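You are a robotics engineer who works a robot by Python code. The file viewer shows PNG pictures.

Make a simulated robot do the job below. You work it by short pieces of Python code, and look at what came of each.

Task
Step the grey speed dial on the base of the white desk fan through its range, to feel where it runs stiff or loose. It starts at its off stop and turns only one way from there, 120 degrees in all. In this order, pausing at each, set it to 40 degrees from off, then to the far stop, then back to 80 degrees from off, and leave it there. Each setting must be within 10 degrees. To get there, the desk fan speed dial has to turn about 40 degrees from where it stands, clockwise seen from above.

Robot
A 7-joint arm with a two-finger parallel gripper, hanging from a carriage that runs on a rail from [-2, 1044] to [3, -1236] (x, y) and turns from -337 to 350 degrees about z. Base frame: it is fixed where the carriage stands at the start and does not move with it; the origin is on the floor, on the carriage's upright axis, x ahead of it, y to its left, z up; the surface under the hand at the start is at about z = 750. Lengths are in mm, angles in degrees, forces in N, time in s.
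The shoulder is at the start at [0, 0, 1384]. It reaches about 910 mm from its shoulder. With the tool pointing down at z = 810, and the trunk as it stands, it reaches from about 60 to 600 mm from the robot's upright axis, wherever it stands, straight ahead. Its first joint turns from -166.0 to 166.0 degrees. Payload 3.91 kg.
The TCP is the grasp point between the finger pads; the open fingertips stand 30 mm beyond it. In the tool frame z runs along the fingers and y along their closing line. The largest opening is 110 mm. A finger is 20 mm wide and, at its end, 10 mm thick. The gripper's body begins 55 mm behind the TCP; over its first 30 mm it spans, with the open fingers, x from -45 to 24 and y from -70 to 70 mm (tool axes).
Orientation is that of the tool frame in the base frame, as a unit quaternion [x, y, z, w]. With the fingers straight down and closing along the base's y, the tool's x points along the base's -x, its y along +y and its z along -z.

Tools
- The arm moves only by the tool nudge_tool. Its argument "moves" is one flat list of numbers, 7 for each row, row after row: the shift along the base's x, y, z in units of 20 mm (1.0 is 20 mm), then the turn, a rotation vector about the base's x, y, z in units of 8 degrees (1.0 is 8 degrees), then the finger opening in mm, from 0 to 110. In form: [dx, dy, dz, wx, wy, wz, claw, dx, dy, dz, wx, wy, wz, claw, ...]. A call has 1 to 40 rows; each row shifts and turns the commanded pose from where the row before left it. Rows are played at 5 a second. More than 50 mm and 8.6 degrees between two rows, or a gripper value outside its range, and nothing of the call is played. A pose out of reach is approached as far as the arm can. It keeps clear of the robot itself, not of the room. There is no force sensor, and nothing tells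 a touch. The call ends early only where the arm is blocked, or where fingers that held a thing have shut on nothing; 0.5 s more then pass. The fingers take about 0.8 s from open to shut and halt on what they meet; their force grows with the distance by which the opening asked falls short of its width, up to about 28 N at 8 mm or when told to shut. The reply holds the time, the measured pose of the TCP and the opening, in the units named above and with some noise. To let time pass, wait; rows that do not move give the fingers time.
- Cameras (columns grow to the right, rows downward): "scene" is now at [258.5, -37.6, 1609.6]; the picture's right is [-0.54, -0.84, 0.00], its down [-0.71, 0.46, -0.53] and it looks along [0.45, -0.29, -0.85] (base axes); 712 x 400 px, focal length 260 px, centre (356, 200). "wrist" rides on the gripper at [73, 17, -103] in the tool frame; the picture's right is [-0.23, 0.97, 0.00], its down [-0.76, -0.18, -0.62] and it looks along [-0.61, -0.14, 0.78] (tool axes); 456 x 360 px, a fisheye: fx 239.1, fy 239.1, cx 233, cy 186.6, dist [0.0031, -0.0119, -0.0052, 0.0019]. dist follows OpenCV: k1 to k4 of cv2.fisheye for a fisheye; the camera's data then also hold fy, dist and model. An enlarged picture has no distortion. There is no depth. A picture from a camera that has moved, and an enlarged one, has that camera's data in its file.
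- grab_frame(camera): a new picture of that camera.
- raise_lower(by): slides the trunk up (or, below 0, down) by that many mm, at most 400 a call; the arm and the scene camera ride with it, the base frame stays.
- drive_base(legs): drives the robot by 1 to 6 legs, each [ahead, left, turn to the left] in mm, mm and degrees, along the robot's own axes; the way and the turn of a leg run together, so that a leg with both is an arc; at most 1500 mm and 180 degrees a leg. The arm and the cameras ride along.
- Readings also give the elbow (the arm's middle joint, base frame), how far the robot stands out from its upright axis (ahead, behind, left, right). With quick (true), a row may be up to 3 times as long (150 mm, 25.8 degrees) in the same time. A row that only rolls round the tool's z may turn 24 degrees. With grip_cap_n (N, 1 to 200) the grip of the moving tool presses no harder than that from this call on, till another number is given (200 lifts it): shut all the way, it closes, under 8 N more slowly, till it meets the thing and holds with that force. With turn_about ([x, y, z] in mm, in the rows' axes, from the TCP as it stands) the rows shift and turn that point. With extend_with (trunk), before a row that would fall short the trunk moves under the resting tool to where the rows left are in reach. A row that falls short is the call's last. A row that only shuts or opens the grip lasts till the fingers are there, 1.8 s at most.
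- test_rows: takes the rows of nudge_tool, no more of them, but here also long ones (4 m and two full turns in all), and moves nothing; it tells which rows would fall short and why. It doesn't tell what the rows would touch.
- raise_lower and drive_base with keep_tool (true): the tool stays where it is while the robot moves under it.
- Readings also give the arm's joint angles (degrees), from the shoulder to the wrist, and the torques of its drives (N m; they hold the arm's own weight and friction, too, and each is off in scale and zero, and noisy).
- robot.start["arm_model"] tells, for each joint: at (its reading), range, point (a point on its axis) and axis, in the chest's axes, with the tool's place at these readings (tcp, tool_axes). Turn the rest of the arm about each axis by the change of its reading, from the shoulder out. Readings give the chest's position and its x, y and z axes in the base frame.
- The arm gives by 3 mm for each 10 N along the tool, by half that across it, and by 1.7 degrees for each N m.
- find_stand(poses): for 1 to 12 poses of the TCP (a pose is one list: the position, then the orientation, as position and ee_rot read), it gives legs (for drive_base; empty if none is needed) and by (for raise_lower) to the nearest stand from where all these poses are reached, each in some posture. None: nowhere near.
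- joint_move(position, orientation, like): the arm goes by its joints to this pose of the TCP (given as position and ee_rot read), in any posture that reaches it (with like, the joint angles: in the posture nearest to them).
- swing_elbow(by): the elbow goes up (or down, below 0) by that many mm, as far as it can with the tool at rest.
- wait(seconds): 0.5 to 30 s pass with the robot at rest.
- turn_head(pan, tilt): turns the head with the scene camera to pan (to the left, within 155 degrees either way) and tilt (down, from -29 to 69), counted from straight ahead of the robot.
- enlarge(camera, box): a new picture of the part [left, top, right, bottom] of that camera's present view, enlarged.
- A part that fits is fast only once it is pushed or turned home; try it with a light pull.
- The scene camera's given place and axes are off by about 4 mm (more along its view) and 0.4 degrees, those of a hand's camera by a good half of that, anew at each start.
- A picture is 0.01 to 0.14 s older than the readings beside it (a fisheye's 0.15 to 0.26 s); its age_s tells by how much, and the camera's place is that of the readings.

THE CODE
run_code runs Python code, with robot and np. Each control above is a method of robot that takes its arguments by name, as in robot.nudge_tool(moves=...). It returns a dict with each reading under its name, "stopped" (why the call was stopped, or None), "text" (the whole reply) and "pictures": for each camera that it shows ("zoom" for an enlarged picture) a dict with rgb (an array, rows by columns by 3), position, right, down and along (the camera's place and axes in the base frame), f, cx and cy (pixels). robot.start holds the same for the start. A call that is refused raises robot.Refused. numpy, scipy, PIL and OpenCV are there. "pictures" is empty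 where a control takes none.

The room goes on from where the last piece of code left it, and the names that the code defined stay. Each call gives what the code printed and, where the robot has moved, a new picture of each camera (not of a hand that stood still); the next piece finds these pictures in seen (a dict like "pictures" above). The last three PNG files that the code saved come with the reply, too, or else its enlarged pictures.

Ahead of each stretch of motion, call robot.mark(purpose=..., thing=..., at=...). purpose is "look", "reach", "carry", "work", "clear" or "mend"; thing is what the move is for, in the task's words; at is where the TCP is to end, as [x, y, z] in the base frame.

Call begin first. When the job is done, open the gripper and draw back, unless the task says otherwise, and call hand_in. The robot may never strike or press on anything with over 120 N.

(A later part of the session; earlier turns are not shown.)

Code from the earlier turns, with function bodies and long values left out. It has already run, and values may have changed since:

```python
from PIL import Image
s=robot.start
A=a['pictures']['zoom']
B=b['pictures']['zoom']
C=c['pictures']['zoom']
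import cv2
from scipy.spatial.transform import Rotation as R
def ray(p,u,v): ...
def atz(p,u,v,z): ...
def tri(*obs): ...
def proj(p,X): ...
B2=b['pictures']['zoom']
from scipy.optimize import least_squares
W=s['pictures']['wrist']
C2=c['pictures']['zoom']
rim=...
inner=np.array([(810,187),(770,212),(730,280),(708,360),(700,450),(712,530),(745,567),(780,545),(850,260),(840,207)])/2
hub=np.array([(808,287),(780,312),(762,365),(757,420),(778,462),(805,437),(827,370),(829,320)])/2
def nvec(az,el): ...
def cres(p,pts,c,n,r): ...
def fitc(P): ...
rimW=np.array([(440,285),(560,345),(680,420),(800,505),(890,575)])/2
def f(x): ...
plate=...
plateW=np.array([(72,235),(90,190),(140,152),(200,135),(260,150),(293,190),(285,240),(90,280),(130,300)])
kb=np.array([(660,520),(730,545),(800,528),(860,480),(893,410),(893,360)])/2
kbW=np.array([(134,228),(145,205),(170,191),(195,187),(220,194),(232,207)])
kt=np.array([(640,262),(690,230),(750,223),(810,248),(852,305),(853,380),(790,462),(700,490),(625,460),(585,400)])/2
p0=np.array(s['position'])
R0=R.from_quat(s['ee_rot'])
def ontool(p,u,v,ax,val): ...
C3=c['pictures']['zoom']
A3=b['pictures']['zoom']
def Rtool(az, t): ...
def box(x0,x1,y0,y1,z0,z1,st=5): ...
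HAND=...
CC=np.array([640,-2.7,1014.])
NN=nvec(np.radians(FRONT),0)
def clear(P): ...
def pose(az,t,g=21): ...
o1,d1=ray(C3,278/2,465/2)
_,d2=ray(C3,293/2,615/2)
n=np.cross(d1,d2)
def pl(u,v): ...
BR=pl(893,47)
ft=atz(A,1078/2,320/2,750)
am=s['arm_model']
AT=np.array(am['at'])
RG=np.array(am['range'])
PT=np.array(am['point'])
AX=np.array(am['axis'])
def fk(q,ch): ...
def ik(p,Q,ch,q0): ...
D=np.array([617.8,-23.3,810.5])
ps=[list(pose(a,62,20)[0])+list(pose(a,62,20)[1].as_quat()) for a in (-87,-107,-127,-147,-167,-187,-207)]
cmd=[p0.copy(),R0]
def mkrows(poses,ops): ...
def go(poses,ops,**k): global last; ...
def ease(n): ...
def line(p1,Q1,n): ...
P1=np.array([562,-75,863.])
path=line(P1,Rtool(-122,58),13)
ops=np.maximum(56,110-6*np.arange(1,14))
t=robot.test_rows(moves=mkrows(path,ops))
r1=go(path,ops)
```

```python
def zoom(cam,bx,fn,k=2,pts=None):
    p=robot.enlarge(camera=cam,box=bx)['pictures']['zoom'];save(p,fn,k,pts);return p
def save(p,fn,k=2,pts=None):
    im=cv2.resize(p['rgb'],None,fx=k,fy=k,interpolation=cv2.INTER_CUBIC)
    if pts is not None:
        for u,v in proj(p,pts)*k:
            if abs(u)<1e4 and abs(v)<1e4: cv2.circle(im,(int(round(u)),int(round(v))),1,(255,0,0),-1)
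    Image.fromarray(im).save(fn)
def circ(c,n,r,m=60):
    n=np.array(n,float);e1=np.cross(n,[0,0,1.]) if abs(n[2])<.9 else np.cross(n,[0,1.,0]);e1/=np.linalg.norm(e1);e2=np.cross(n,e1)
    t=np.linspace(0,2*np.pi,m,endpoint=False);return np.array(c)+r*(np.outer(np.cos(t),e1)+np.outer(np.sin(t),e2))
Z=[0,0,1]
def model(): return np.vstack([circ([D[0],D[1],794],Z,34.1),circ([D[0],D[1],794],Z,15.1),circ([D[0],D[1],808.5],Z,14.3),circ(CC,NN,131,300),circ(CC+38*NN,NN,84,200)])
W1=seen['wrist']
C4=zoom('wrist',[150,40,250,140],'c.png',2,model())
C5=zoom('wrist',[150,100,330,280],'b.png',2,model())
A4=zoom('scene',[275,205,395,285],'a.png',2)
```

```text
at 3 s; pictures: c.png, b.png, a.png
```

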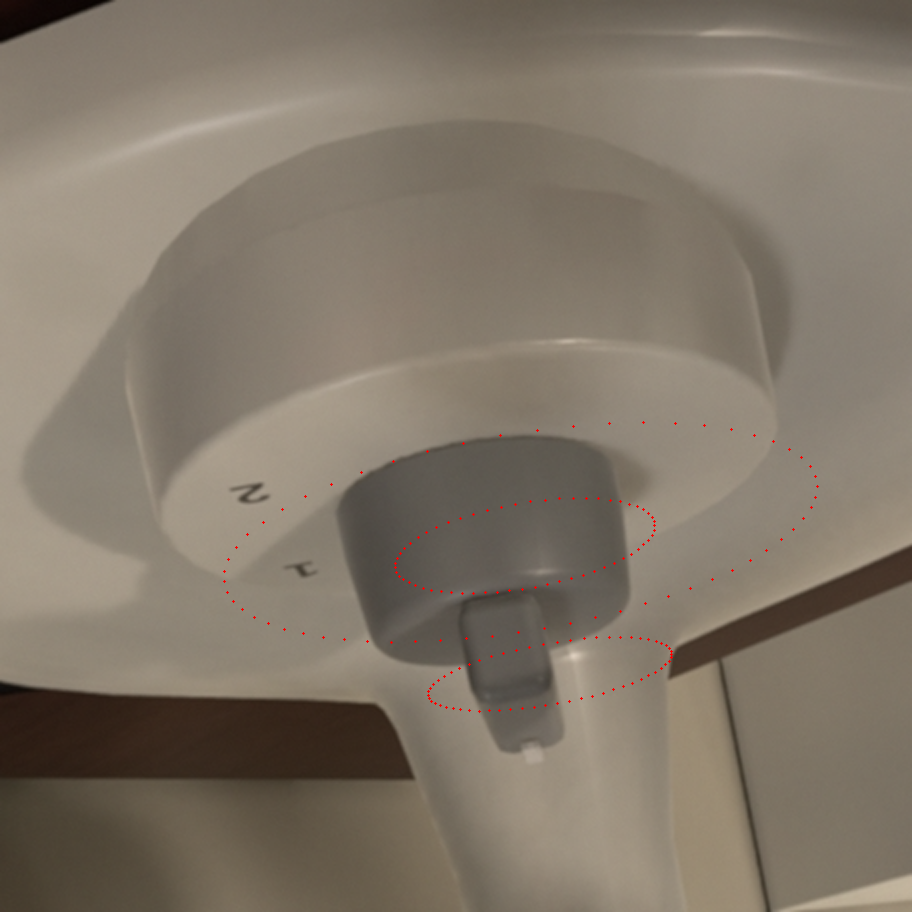

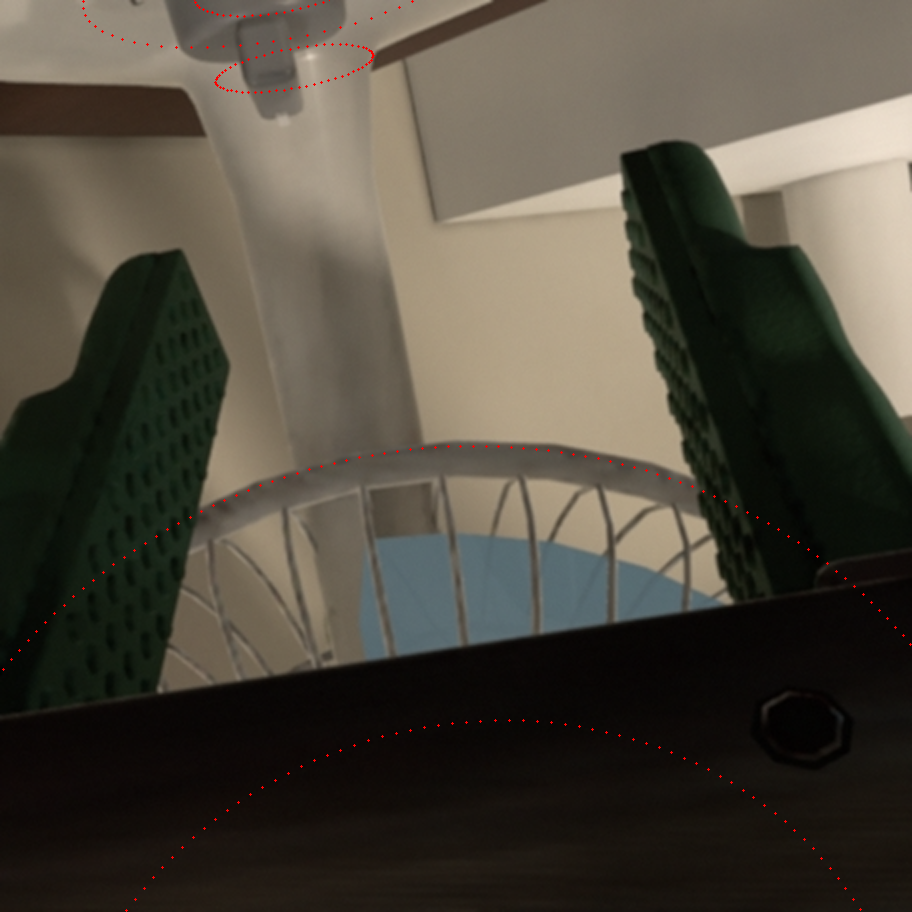

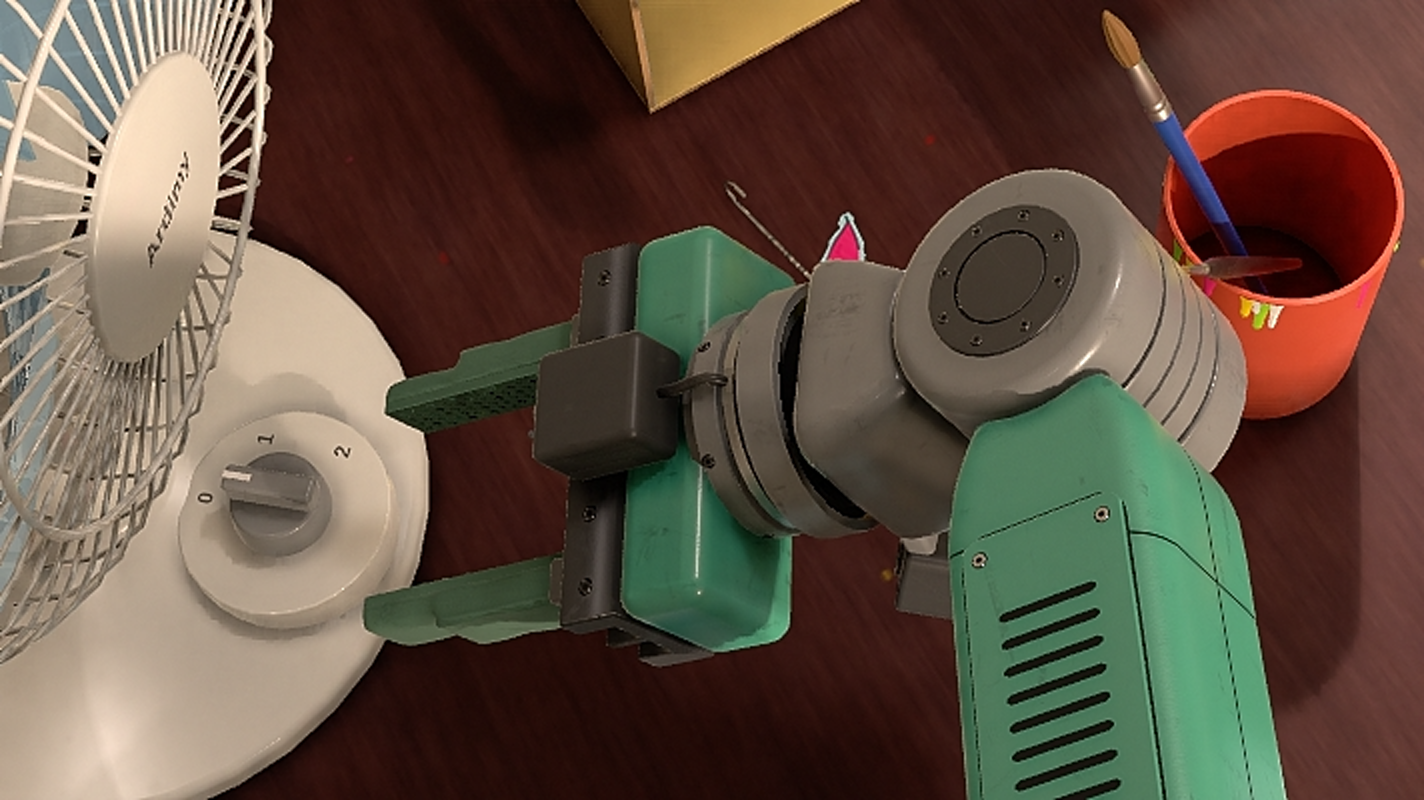

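```python
def pk(r): return np.array(r['position']),R.from_quat(r['ee_rot'])
T0=pk(s);T1=pk(r1)
def adj(p,e):
    M=np.array([p['right'],p['down'],p['along']]).T
    q=dict(p);q['position']=np.array(p['position'])+M@e[:3]
    M2=M@R.from_rotvec(np.radians(e[3:6])).as_matrix()
    q['right'],q['down'],q['along']=M2.T;return q
plate4=np.array([(163,515),(200,462),(270,412),(350,376),(450,350),(560,341),(660,347),(740,378),(776,425),(740,487),(670,530),(200,568)])/2
kb4=np.array([(345,495),(380,467),(450,443),(520,435),(580,443),(606,458)])/2
kt4=np.array([(385,655),(420,664),(455,665),(580,641),(615,622)])/2
names='cx cy zp rp rk zk rt zb ang'.split()
def resid(x,show=False):
    ew,es=x[:6],x[6:12];cx,cy,zp,rp,rk,zk,rt,zb,ang=x[12:21];P0,P1_,P2,PT_=x[21:33].reshape(4,3);tz,tw,ty=x[33:36]
    b2,b,c,c4,c5,c3,w,a4=adj(B2,es),adj(B,es),adj(C,ew),adj(C4,ew),adj(C5,ew),adj(C3,ew),adj(W,ew),adj(A4,es)
    n=np.array([0,0,1.]);cp=np.array([cx,cy,zp]);ck=np.array([cx,cy,zk])
    pr=lambda p,X,uv:(proj(p,X)[0]-np.array(uv))
    tl=lambda T,v:T[0]+T[1].apply(v)
    out=[ew/[2,2,3,.25,.25,.25],es/[3,3,6,.4,.4,.4],
      cres(b2,plate,cp,n,rp)/4,cres(c,plateW,cp,n,rp)/3,cres(c4,plate4,cp,n,rp)/4,
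      cres(b2,kb,cp,n,rk)/4,cres(c,kbW,cp,n,rk)/3,cres(c4,kb4,cp,n,rk)/6,
      cres(b2,kt,ck,n,rt)/4,cres(c4,kt4,ck,n,rt)/4,
      pr(b2,P0,(507/2,364/2))/2,pr(c,P0,(250,257))/2,
      pr(b2,P1_,(693/2,184/2))/2,pr(c4,P1_,(301/2,570/2))/3,
      pr(b2,P2,(928/2,222/2))/2,pr(c,P2,(105,259))/2,pr(c4,P2,(250/2,493/2))/3,
      pr(b2,PT_,(643/2,300/2))/2,pr(c,PT_,(220,294))/2,pr(c4,PT_,(533/2,758/2))/3,
      pr(c5,tl(T1,[tw,-28-ty,tz]),(181/2,249/2))/2,pr(c5,tl(T1,[-tw,-28-ty,tz]),(230/2,365/2))/2,pr(c5,tl(T1,[tw,28+ty,tz]),(621/2,154/2))/2,
      pr(c3,tl(T0,[tw,-55-ty,tz]),(694/2,180/2))/2,pr(c3,tl(T0,[-tw,-55-ty,tz]),(770/2,318/2))/2,pr(w,tl(T0,[tw,55+ty,tz]),(961/3,356/3))/1.5,
      pr(a4,tl(T1,[-tw,-28-ty,tz]),(386/2,414/2))/2,pr(a4,tl(T1,[-tw,28+ty,tz]),(364/2,597/2))/2]
    if show:
        for o in out: print(o.round(1))
    return np.concatenate(out)
x0=np.r_[np.zeros(12),622,-22,787,34,15,803,14,813,47,640,-2,787,645,-28,787,630,-47,787,626,-18,813,28,9,1]
rr=least_squares(resid,x0,diff_step=None,x_scale=1.0);X=rr.x
print(rr.cost,X[:12].round(2),dict(zip(names,X[12:21].round(1))),X[21:33].round(1),X[33:].round(1));_=resid(X,True)
```

```text
12.354362354576116 [ 1.05 -2.08  5.03  0.23 -0.13  0.25  0.69 -0.46 -0.3   0.03  0.08 -0.12] {'cx': np.float64(620.8), 'cy': np.float64(-23.7), 'zp': np.float64(785.6), 'rp': np.float64(34.4), 'rk': np.float64(15.3), 'zk': np.float64(800.6), 'rt': np.float64(14.5), 'zb': np.float64(-8315.7), 'ang': np.float64(1573.9)} [638.1  -3.8 787.1 646.4 -29.3 786.4 628.7 -48.8 786.4 624.1 -19.7 814.5] [28.6  9.8  0.7]
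[ 0.5 -1.   1.7  0.9 -0.5  1. ]
[ 0.2 -0.2 -0.1  0.1  0.2 -0.3]
[ 0.3  0.3 -0.8 -0.5  0.4 -0.1  0.1 -0.2  0.1 -0.2  0.  -0.   0.3  0.4]
[-0.  -0.4 -0.6  0.4 -0.3 -0.3 -0.2  0.5  0.1]
[-0.1 -0.9 -0.2  0.5  0.8  0.7  0.7 -0.   0.1  0.  -0.   0.3]
[-0.5  0.2  0.1  0.   0.1  0.3]
[-0.3  0.1 -0.2 -0.1  0.1  0.4]
[-0.1 -0.2 -0.2 -0.2 -0.2 -0.1]
[-0.3  0.2  0.2 -0.3 -0.2  0.2  0.3  0.3 -0.3 -0.1]
[0.  0.  0.1 0.2 0. ]
[-0.   0.1]
[-0.1  0.1]
[ 0.  -0.2]
[ 0.2 -0.1]
[-0.  -0.1]
[-0.1 -0. ]
[ 0.2 -0.1]
[0.  0.2]
[-0.   0.4]
[-0.  -0.2]
[0.1 0.9]
[0.3 1.9]
[0.5 0.7]
[ 0.  -1.1]
[-0.2 -1.6]
[-0.4 -0.9]
[-0.1 -0.3]
[ 0.6 -0.1]
at 3 s; pictures: none, as the robot has not moved
```

```python
EW,ES=X[:6],X[6:12]
rim5=np.array([(200,530),(270,497),(350,473),(450,459),(550,461),(630,476),(690,497)])/2
def f(x):
    c=x[[0,1,9]];n=nvec(x[2],x[3]);a=adj(A,ES)
    return np.concatenate([cres(a,rim,c,n,x[4]),cres(a,inner,c+n*x[5],n,x[6]),cres(a,hub,c+n*x[7],n,x[8]),0.2*cres(adj(C2,EW),rimW,c,n,x[4]),0.4*cres(adj(C5,EW),rim5,c,n,x[4])])
r=least_squares(f,[632,-4,np.radians(-132),0,129,36,82,40,39,1025],x_scale=[10,10,.1,.1,10,10,10,10,10,10]);print(r.x.round(2),np.degrees(r.x[2]),r.cost)
CC=r.x[[0,1,9]]
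def ont(p,T,u,v,ax,val):
    o,d=ray(p,u,v);o=T[1].inv().apply(o-T[0]);d=T[1].inv().apply(d);return (o+d*(val-o[ax])/d[ax]).round(0)
a4=adj(A4,ES)
print('bulge',[ont(a4,T1,u/2,v/2,0,-45) for u,v in[(540,357),(638,332),(635,437),(533,458)]])
print('body',[ont(a4,T1,u/2,v/2,0,-23) for u,v in[(583,257),(710,228),(700,595),(562,625)]])
cyl=lambda r,z0,z1:np.vstack([circ([0,0,z],Z,r,40) for z in np.linspace(z0,z1,12)])
HAND=np.vstack([box(-10,10,-35,35,-55,30),box(-25,25,-60,60,-112,-55),box(-45,-24,-20,20,-90,-55),box(-45,-24,-4,4,-125,-90),box(45,100,-10,45,-135,-85),cyl(38,-112,-150),cyl(45,-150,-165),cyl(62,-165,-250)])
D=np.array([620.8,-23.7,802.0])
for t in (45,50,53,56,59,62):
    print(t,[round(clear(pose(a,t,20)[0]+pose(a,t,20)[1].apply(HAND))[0]) for a in (-80,-88,-100,-132,-170,-190,-200,-208,-215)],pose(-88,t,20+205)[0].round())
for nm,P in zip('012',X[21:30].reshape(3,3)): print(nm,np.degrees(np.arctan2(P[1]-D[1],P[0]-D[0])).round(1))
b2=adj(B2,ES);d=atz(b2,560/2,292/2,813)-atz(b2,643/2,301/2,813);print(np.degrees(np.arctan2(d[1],d[0])))
d=atz(b2,580/2,369/2,800.6)-atz(b2,830/2,404/2,800.6);print(np.degrees(np.arctan2(d[1],d[0])),atz(b2,560/2,292/2,814)-D,atz(b2,828/2,340/2,811)-D)
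```

```text
[ 639.57   -4.34   -2.31    0.    130.96   37.8    84.09   41.76   39.45 1013.65] -132.11958679845225 14.249670776340164
bulge [array([-45., -14., -61.]), array([-45., -14., -95.]), array([-45.,  17., -96.]), array([-45.,  15., -61.])]
body [array([-23., -55., -56.]), array([ -23.,  -52., -102.]), array([ -23.,   55., -103.]), array([-23.,  55., -57.])]
45 [5, 8, 13, 22, 11, 2, -3, -13, -22] [ 626. -183.  961.]
50 [11, 15, 19, 30, 18, 9, 4, -2, -8] [ 627. -196.  947.]
53 [15, 19, 23, 34, 21, 14, 8, 3, -2] [ 627. -203.  937.]
56 [19, 23, 28, 39, 26, 17, 12, 8, 3] [ 627. -210.  928.]
59 [23, 27, 32, 43, 30, 21, 16, 12, 8] [ 628. -216.  918.]
62 [27, 31, 36, 48, 34, 25, 19, 16, 12] [ 628. -222.  908.]
0 49.0
1 -12.4
2 -72.6
51.02341599055698
49.26451338336804 [ 9.05996837 10.82455043 12.        ] [ -9.35200707 -10.3574476    9.        ]
at 3 s; pictures: none, as the robot has not moved
```

```python
robot.mark(purpose='reach',thing='grey speed dial of the desk fan',at=[float(v) for v in pose(-88,60,20)[0]])
r2=robot.drive_base(legs=[[0,-130,0]],keep_tool=True);print(r2['text'])
if not r2['stopped']:
    r3=robot.raise_lower(by=-190,keep_tool=True);print(r3['text'])
```

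```text
time: 6.5
position: [560.8, -69.6, 864.3]
ee_rot: [-0.425, 0.764, 0.234, 0.427]
opening: 56.1
joint angles: [4.1, 17.3, 9.9, 65.1, 55.9, -69.8, -87.0]
joint torques: [-0.25, 15.01, 0.19, 6.64, 1.05, 0.19, -0.1]
elbow: [140.6, -144.0, 1053.5]
trunk travel left (down, up): [-306.0, 274.0]
robot x, y, heading: [-0.6, -126.2, 0.3]
stands out: [609.0, 94.0, 102.0, 157.0]
chest position: [0.0, -127.0, 1383.8]
chest axes: [[1.0, 0.0, -0.0001], [0.0, 1.0, 0.0], [0.0001, 0.0, 1.0]]
head pan, tilt: [-32.7, 58.0]
time: 9.8
position: [560.3, -70.7, 864.4]
ee_rot: [-0.425, 0.764, 0.234, 0.427]
opening: 56.1
joint angles: [3.8, 18.3, 9.0, 95.6, 50.6, -87.9, -60.7]
joint torques: [-0.29, 15.79, 0.27, 6.09, 1.02, 0.73, -0.12]
elbow: [145.9, -142.3, 867.9]
trunk travel left (down, up): [-116.0, 464.0]
robot x, y, heading: [-0.6, -126.3, 0.3]
stands out: [609.0, 94.0, 102.0, 154.0]
chest position: [0.8, -127.0, 1194.1]
chest axes: [[1.0, 0.0, 0.0], [0.0, 1.0, 0.0], [0.0, 0.0, 1.0]]
head pan, tilt: [-32.7, 58.0]
at 10 s; pictures: scene, wrist
```

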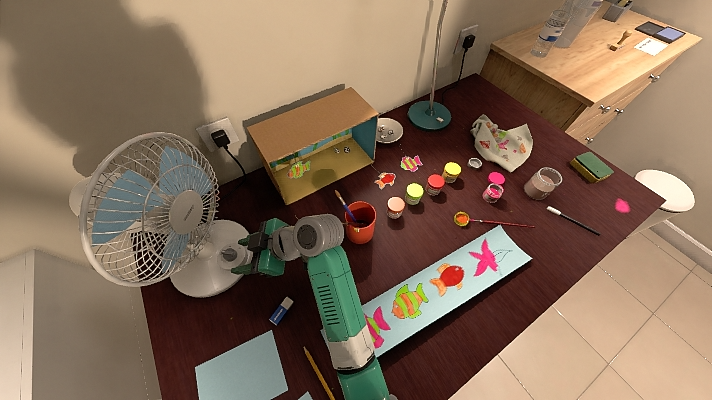

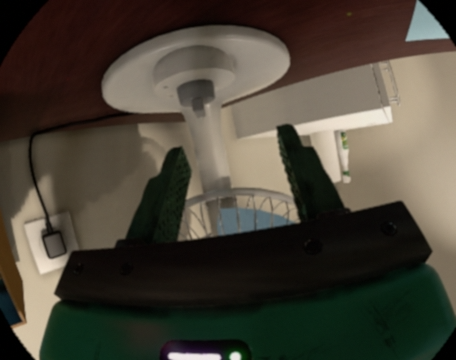

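```python
def model(): return np.vstack([circ([D[0],D[1],785.6],Z,34.4),circ([D[0],D[1],785.6],Z,15.3),circ([D[0],D[1],800.6],Z,14.5),circ(CC,NN,131,300),circ(CC+38*NN,NN,84,200)])
def zoom(cam,bx,fn,k=2,pts=None):
    p=adj(robot.enlarge(camera=cam,box=[int(v) for v in bx])['pictures']['zoom'],EW if cam=='wrist' else ES);save(p,fn,k,pts);return p
C6=zoom('wrist',[150,40,250,140],'c.png',2,model())
B6=zoom('scene',[210,238,250,276],'b.png',2,model())
A6=zoom('scene',[200,110,420,250],'a.png',2)
cmd[:]=pk(r3)
AZ0,TL,G=-88,60,20
pg,Qg=pose(AZ0,TL,G)
g0=cmd[0]+cmd[1].apply([0,0,G]);print('grip point',g0.round(1))
path=[]
for u in ease(10):
    Q=Rtool(-122+(AZ0+122)*u,58+2*u)
    g=(1-u)**2*g0+2*u*(1-u)*(D+[-3,-6,28])+u*u*D
    path.append((g-Q.apply([0,0,G]),Q))
print([round(clear(a+b.apply(HAND))[0]) for a,b in path]);print(np.array([a+b.apply([0,0,-205]) for a,b in path]).round())
sw=[pose(AZ0-a,TL,G) for a in range(6,121,6)]
print(robot.test_rows(moves=mkrows(path+sw,56))['text'])
```

```text
grip point [569.4 -56.3 853.9]
[52, 49, 46, 46, 38, 32, 29, 27, 27, 28]
[[ 480. -219.  970.]
 [ 497. -220.  965.]
 [ 516. -220.  959.]
 [ 536. -221.  952.]
 [ 557. -221.  945.]
 [ 576. -221.  938.]
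 [ 593. -221.  930.]
 [ 608. -220.  924.]
 [ 620. -219.  919.]
 [ 628. -218.  914.]]
every row is in reach
at 10 s; pictures: scene, wrist, c.png, b.png, a.png
```

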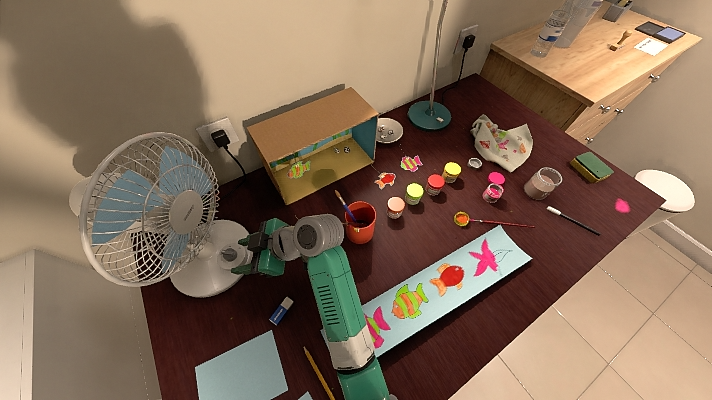

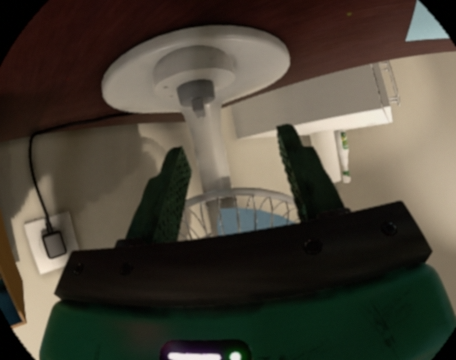

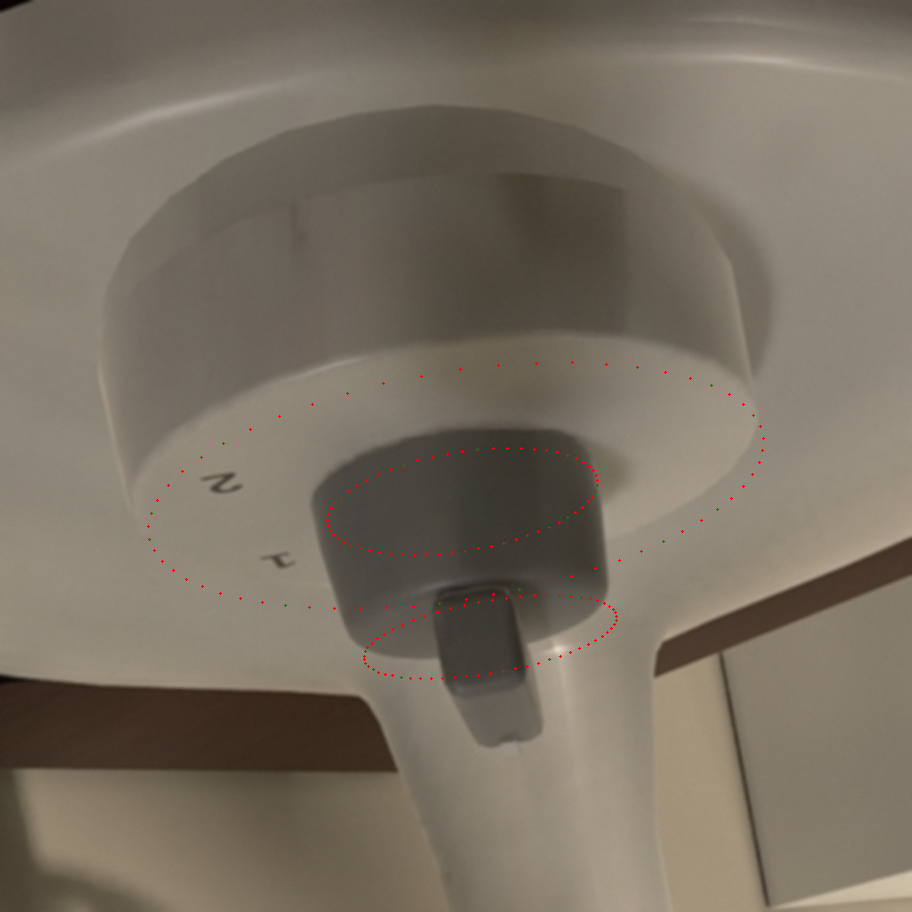

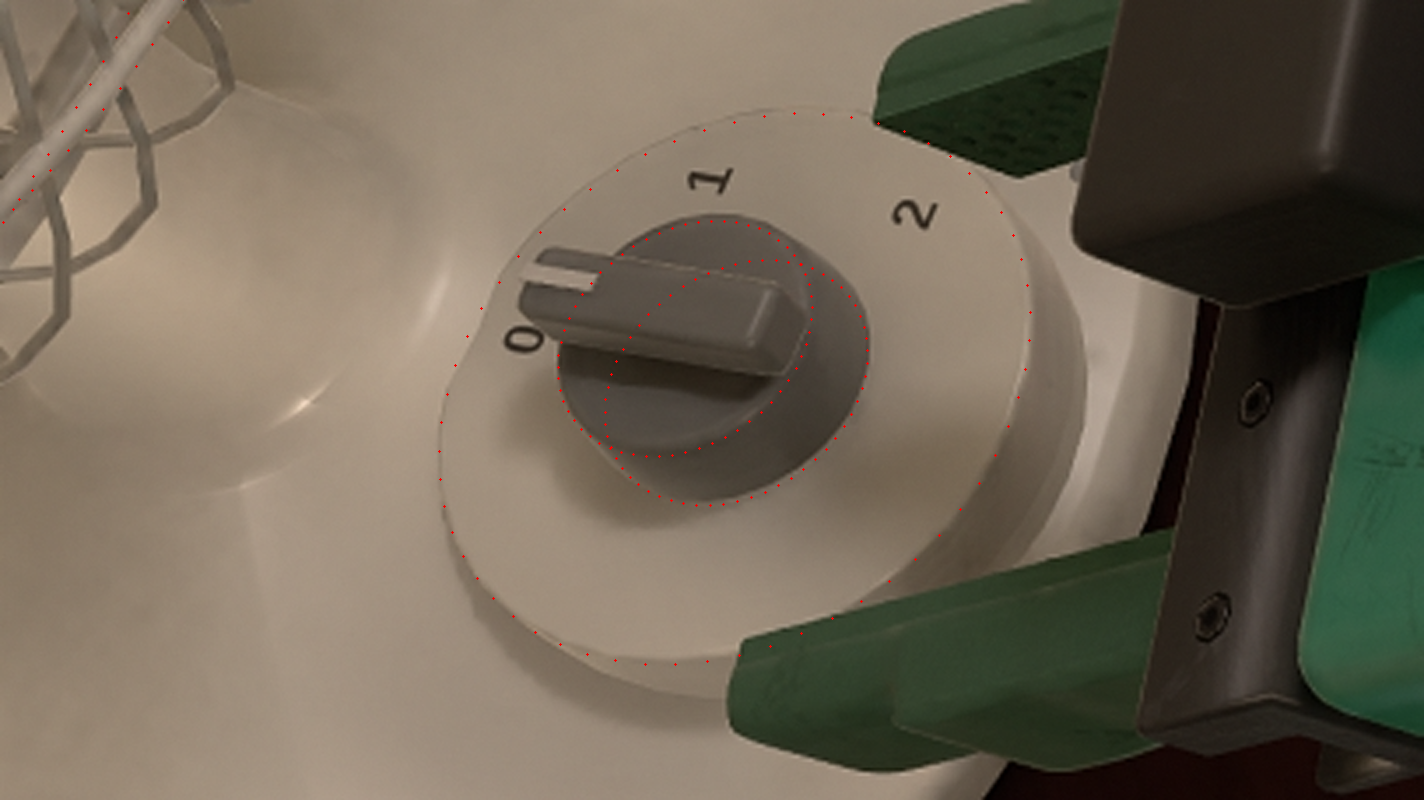

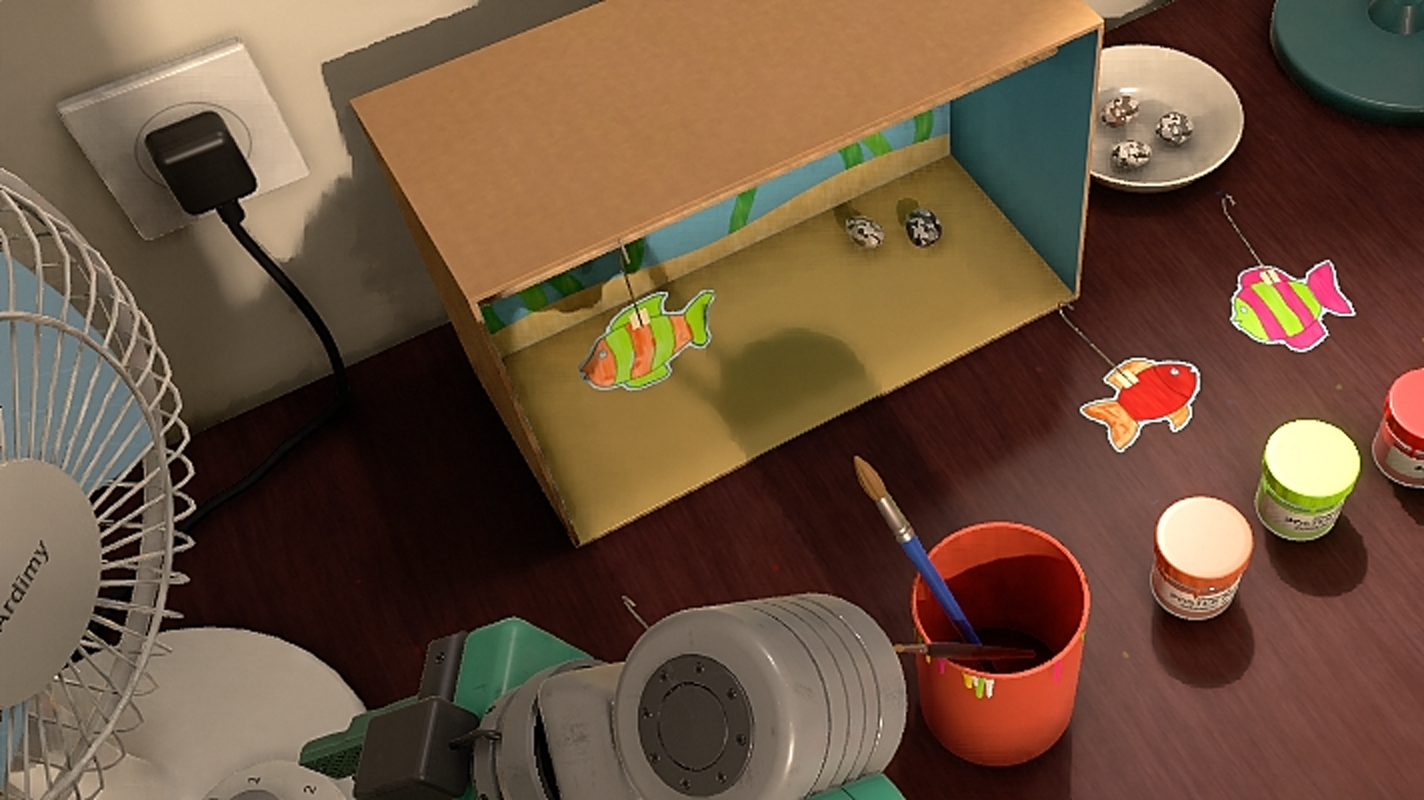

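```python
T3=pk(r3);tl=lambda T,v:T[0]+T[1].apply(v)
for v,uv in(([-9.8,-28.7,28.6],(875,122)),([9.8,-28.7,28.6],(1018,176)),([-9.8,28.7,28.6],(742,641))):print(2*proj(B6,tl(T3,v))[0].round(1),uv)
print('px/mm',2*B6['f']/((tl(T3,[0,0,28])-B6['position'])@B6['along']))
for p,T in((adj(C,EW),T0),(adj(C4,EW),T1),(C6,T3)):print(T[1].inv().apply(p['position']-T[0]).round(2),T[1].inv().apply(p['along']).round(4))
print('blue tip',tri((a4,1106/2,10/2),(A6,857/2,457/2)),'brown',tri((a4,1180/2,270/2),(A6,896/2,649/2)))
print('box',tri((adj(A,ES),1047/2,147/2),(A6,470/2,300/2)),tri((adj(A,ES),1078/2,320/2),(A6,578/2,546/2)))
q=np.array(r3['joint angles']);ch=np.array(r3['chest position'])
tips=np.array([tri((a4,1106/2,10/2),(A6,857/2,457/2))[0],tri((a4,1180/2,270/2),(A6,896/2,649/2))[0]])
for a,b in path+sw[:8]:
    q,e=ik(a,b,ch,q);P=fk(q,ch)[2];L=np.linspace(P[3],P[5],50)
    print([round(np.linalg.norm(L-t,axis=1).min()) for t in tips],end=' ')
```

```text
[864.2 127.4] (875, 122)
[1014.   183.2] (1018, 176)
[738.  646.6] (742, 641)
px/mm 9.269004832549124
[ 69.52  17.05 -98.64] [-0.6062 -0.1414  0.7826]
[ 69.45  16.44 -97.02] [-0.6026 -0.1399  0.7858]
[ 72.18  15.95 -97.51] [-0.6015 -0.1426  0.786 ]
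blue tip (array([ 575.5, -311.7,  911.1]), [0.2, 0.2]) brown (array([ 491.3, -279.8,  909.8]), [0.3, 0.3])
box (array([ 701.7, -205.8,  951.7]), [0.4, 0.4]) (array([ 702.8, -206.1,  754. ]), [0.3, 0.3])
[145, 86] [133, 82] [119, 78] [107, 77] [99, 77] [94, 78] [95, 80] [97, 83] [99, 85] [101, 88] [98, 82] [97, 81] [101, 81] [111, 84] [125, 89] [142, 97] [160, 107] [180, 121]
at 10 s; pictures: none, as the robot has not moved
```

```python
robot.mark(purpose='reach',thing='grey speed dial of the desk fan',at=[float(v) for v in pg])
r4=go(path,[56,56,56,56,56,56,56,52,48,44]);print(pg)
C7=zoom('wrist',[165,90,305,230],'c.png',2,model())
B7=zoom('scene',[210,238,250,276],'b.png',2,model())
```

```text
time: 12.2
position: [620.9, -42.1, 811.4]
ee_rot: [0.622, -0.602, -0.36, -0.348]
opening: 43.8
joint angles: [7.5, 50.5, 2.8, 31.7, 56.6, -95.4, -102.3]
joint torques: [-0.62, 22.41, 0.82, 6.07, 0.98, -0.16, -0.06]
elbow: [294.7, -165.2, 998.1]
joints allow a turn about the tool's z of: [280.0, -70.0]
trunk travel left (down, up): [-116.0, 464.0]
robot x, y, heading: [-0.6, -126.3, 0.3]
stands out: [680.0, 94.0, 117.0, 148.0]
chest position: [0.5, -127.0, 1194.4]
chest axes: [[1.0, 0.0, -0.0003], [0.0, 1.0, 0.0], [0.0003, 0.0, 1.0]]
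head pan, tilt: [-32.7, 58.0]
[621.40447701 -41.00995689 812.        ]
at 12 s; pictures: scene, wrist, c.png, b.png
```

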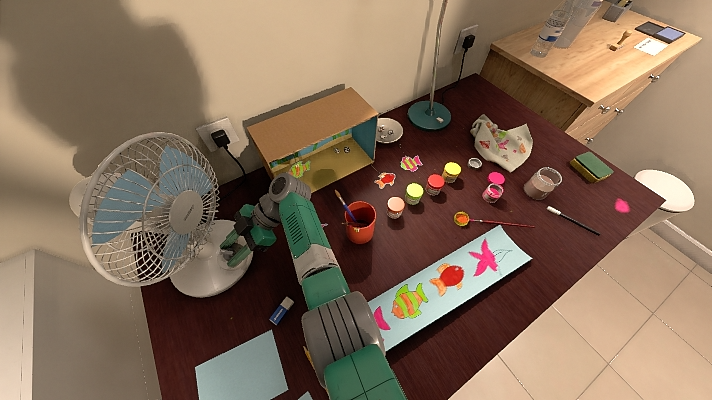

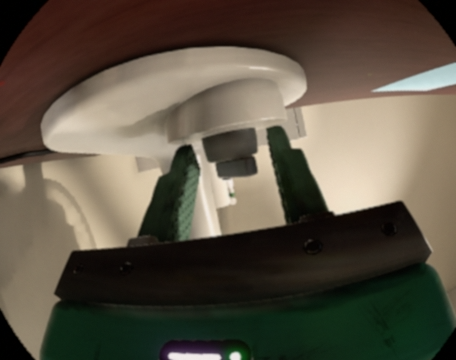

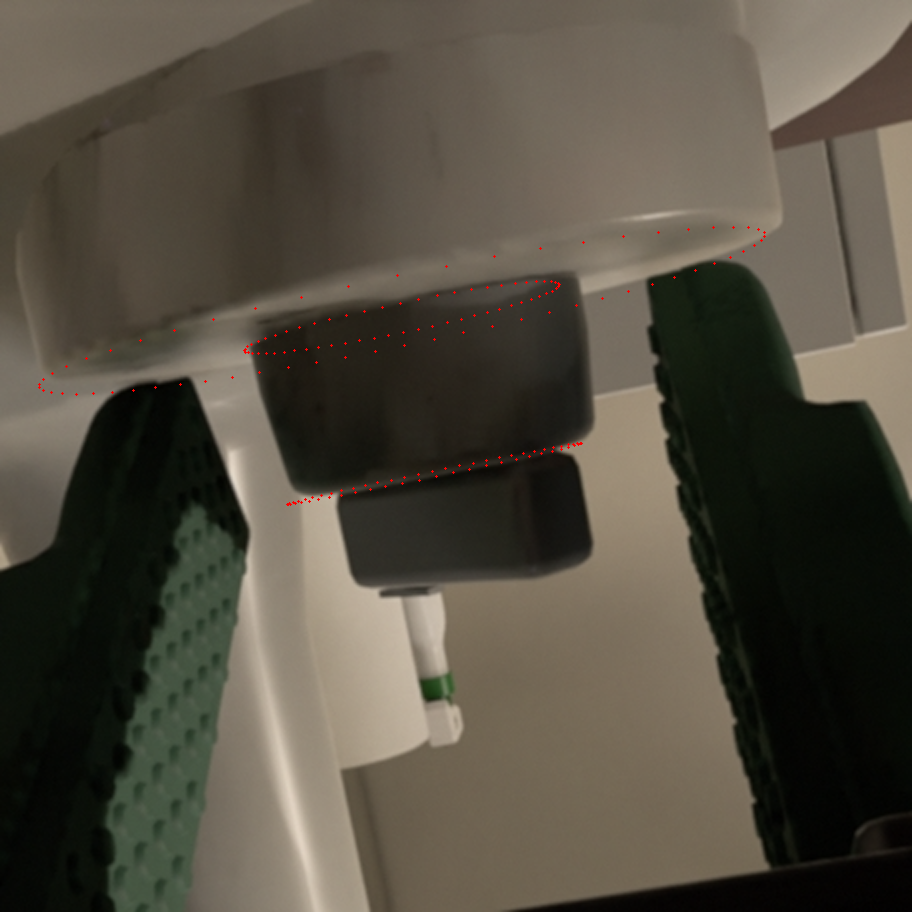

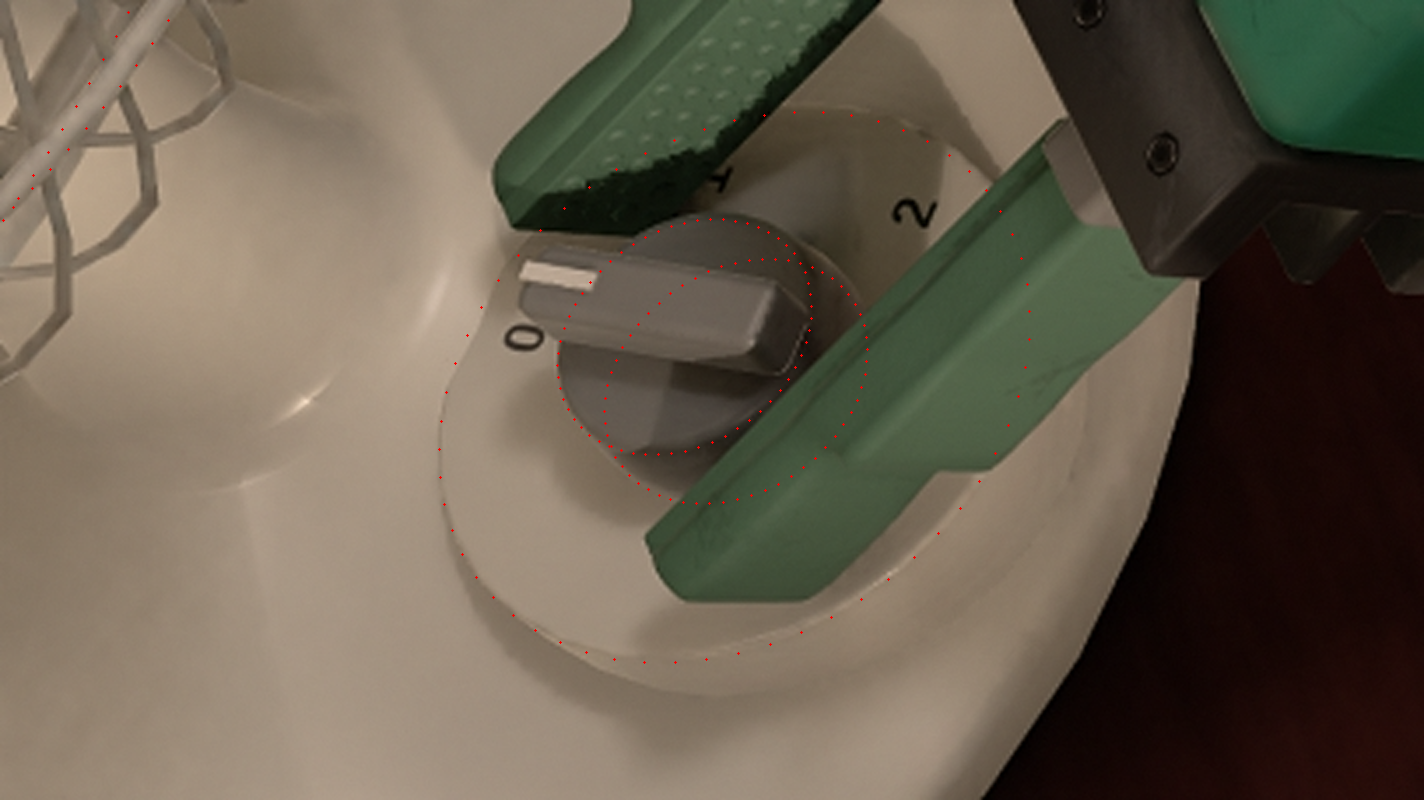

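```python
m=(atz(B7,513/2,228/2,806.2)+atz(B7,646/2,538/2,806.2))/2
err=m-(pg+Qg.apply([-9.8,0,28.6]));print('tip error',err.round(1))
def arc(a0,a1,n): return [pose(AZ0-(a0+(a1-a0)*u),TL,G) for u in ease(n)]
if np.linalg.norm(err)<2:
    robot.mark(purpose='reach',thing='grey speed dial of the desk fan',at=[float(v) for v in pg])
    r5=go([(pg,Qg)],0)
    if 25<r5['opening']<33:
        robot.mark(purpose='work',thing='grey speed dial: to 40 degrees from off',at=[float(v) for v in pose(AZ0-40,TL,G)[0]])
        r6=go(arc(0,40,9),0)
C8=zoom('wrist',[165,90,305,230],'c.png',2)
B8=zoom('scene',[210,238,250,276],'b.png',2,model())
```

```text
tip error [-1.6 -1.4  0. ]
at 12 s; pictures: c.png, b.png
```

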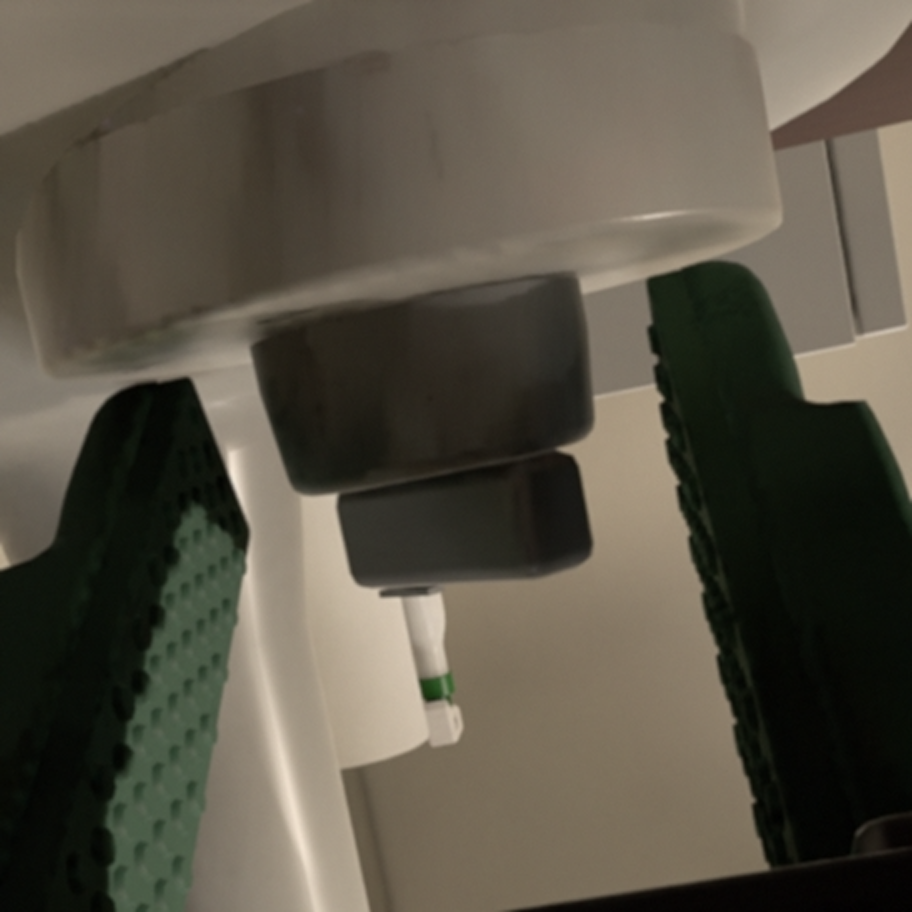

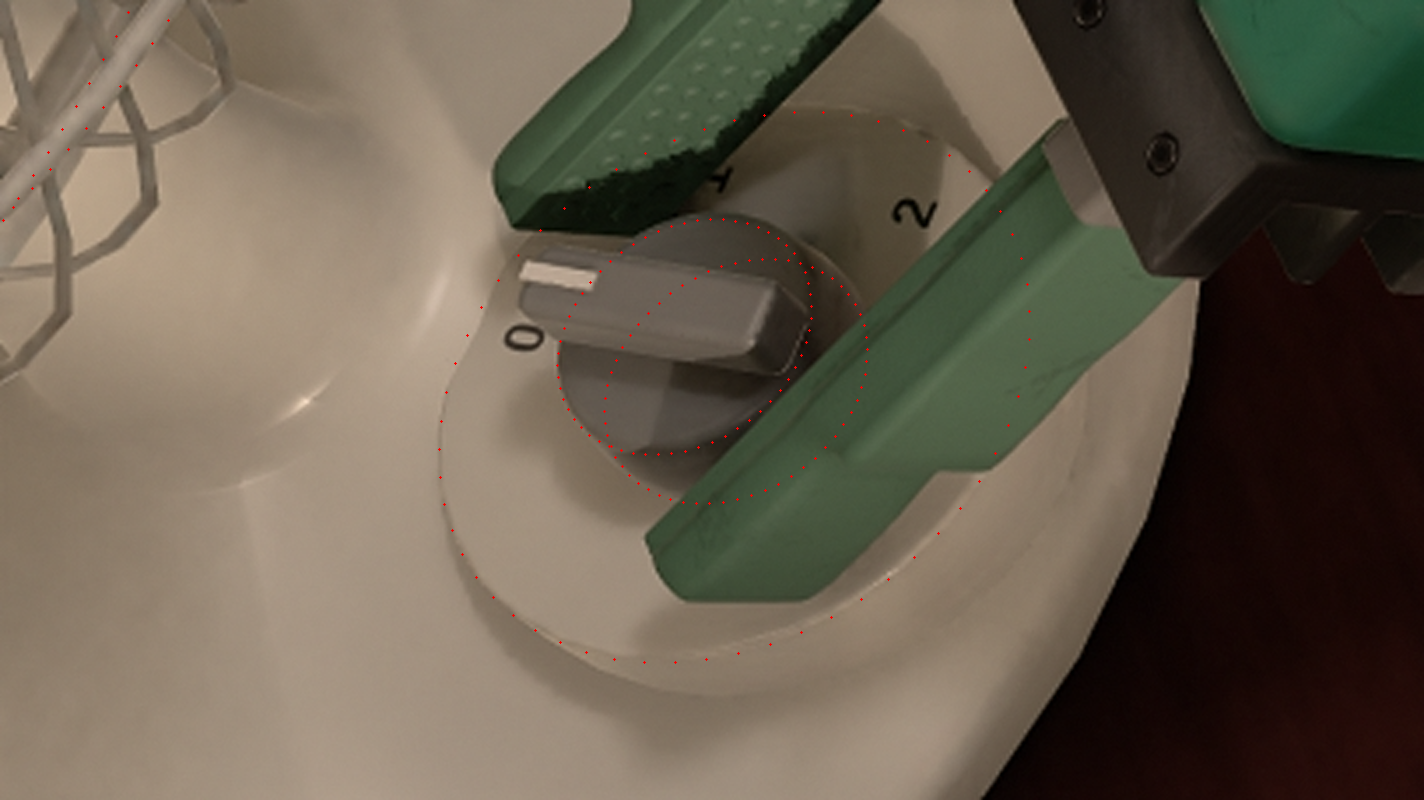

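```python
rs=[robot.grab_frame(camera='wrist') for _ in range(3)]
print([r['pictures']['wrist']['position'] for r in rs])
# wrist camera expressed in the tool frame, pinned to the fingertips
def intool(p,T): 
    q=dict(p);q['position']=T[1].inv().apply(p['position']-T[0])
    for k in('right','down','along'):q[k]=T[1].inv().apply(p[k])
    return q
T4=pk(r4);ct=intool(C7,T4);print(ct['position'])
cs=[intool(adj(C5,EW),T1),intool(adj(C3,EW),T0),ct]
ax={k:np.mean([c[k] for c in cs]+[intool(C6,T3)[k]],0) for k in('right','down','along','position')}
def ff(x):
    c5,c3,c7=[{**c,**ax,'position':x[:3]} for c in cs];tw,ty,tz=x[3:]
    pr=lambda p,X,uv:(proj(p,np.array(X))[0]-np.array(uv)/2)
    return np.r_[pr(c5,[tw,-28-ty,tz],(181,249)),pr(c5,[-tw,-28-ty,tz],(230,365)),pr(c5,[tw,28+ty,tz],(621,154)),pr(c3,[tw,-55-ty,tz],(694,180)),pr(c3,[-tw,-55-ty,tz],(770,318)),pr(c7,[tw,-22-ty,tz],(190,377)),pr(c7,[-tw,-22-ty,tz],(249,533)),pr(c7,[tw,22+ty,tz],(647,277)),(x[:3]-ax['position'])]
r=least_squares(ff,np.r_[ax['position'],10,.7,28.6]);print(r.x.round(1),r.fun.round(1))
c7={**ct,**ax,'position':r.x[:3]}
cw={**c7,'position':pg+Qg.apply(c7['position']),**{k:Qg.apply(c7[k]) for k in('right','down','along')}}
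def axis_from(p,l,r_,rad):
    o,a=ray(p,l[0]/2,l[1]/2);_,b=ray(p,r_[0]/2,r_[1]/2);a=a[:2]/np.linalg.norm(a[:2]);b=b[:2]/np.linalg.norm(b[:2]);m=(a+b)/np.linalg.norm(a+b)
    return o[:2]+m*rad/np.sin(np.arccos(a@b)/2)
print('knob',axis_from(cw,(268,410),(587,350),15.1)-D[:2],'plate',axis_from(cw,(30,330),(773,160),34.6)-D[:2])
```

```text
[array([ 608.4, -167.8,  799.1]), array([ 608.4, -167.8,  799.1]), array([ 608.4, -167.8,  799.1])]
[ 71.39980881  17.3118905  -97.17846241]
[ 69.5  16.9 -97.6   9.6   0.9  29.3] [-0.2 -0.1 -0.1  0.7 -0.2 -0.8  0.9  1.4 -0.1 -0.7 -0.5 -0.1  0.3  0.2 -0.  -0.3 -1.1  0.2  0. ]
knob [-0.91189019 -2.00612956] plate [-0.66200452 -0.04760575]
at 12 s; pictures: none, as the robot has not moved
```

```python
robot.mark(purpose='reach',thing='grey speed dial of the desk fan',at=[float(v) for v in pg])
r5=go([(pg,Qg)],0)
if 25<r5['opening']<34:
    robot.mark(purpose='work',thing='grey speed dial: to 40 degrees from off',at=[float(v) for v in pose(AZ0-40,TL,G)[0]])
    r6=go(arc(0,40,9),0)
    robot.wait(seconds=1.5)
C8=zoom('wrist',[165,90,305,230],'c.png',2)
B8=zoom('scene',[210,238,250,276],'b.png',2,model())
```

```text
time: 12.8
position: [622.6, -41.3, 810.4]
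ee_rot: [0.623, -0.602, -0.36, -0.348]
opening: 31.2
joint angles: [7.5, 50.4, 2.8, 31.7, 56.5, -95.3, -102.2]
joint torques: [-0.29, 22.24, 1.08, 6.25, 1.16, -0.38, -0.03]
elbow: [294.7, -165.2, 998.1]
joints allow a turn about the tool's z of: [280.0, -70.0]
trunk travel left (down, up): [-116.0, 464.0]
robot x, y, heading: [-0.6, -126.3, 0.3]
stands out: [681.0, 94.0, 117.0, 147.0]
chest position: [0.9, -127.0, 1194.4]
chest axes: [[1.0, 0.0, 0.0001], [0.0, 1.0, 0.0], [-0.0001, 0.0, 1.0]]
head pan, tilt: [-32.7, 58.0]
time: 14.9
position: [610.2, -37.8, 812.9]
ee_rot: [-0.379, 0.78, 0.221, 0.447]
opening: 31.1
joint angles: [-0.6, 20.9, 8.6, 82.0, 48.9, -72.2, -62.6]
joint torques: [0.52, 18.12, 0.82, 7.95, 1.01, 1.14, -0.34]
elbow: [162.2, -132.7, 876.6]
joints allow a turn about the tool's z of: [240.0, -110.0]
trunk travel left (down, up): [-116.0, 464.0]
robot x, y, heading: [-0.6, -126.3, 0.3]
stands out: [649.0, 94.0, 129.0, 126.0]
chest position: [0.0, -126.9, 1195.0]
chest axes: [[1.0, 0.0, -0.0006], [0.0, 1.0, 0.0002], [0.0006, -0.0002, 1.0]]
head pan, tilt: [-32.7, 58.0]
at 16 s; pictures: scene, wrist, c.png, b.png
```

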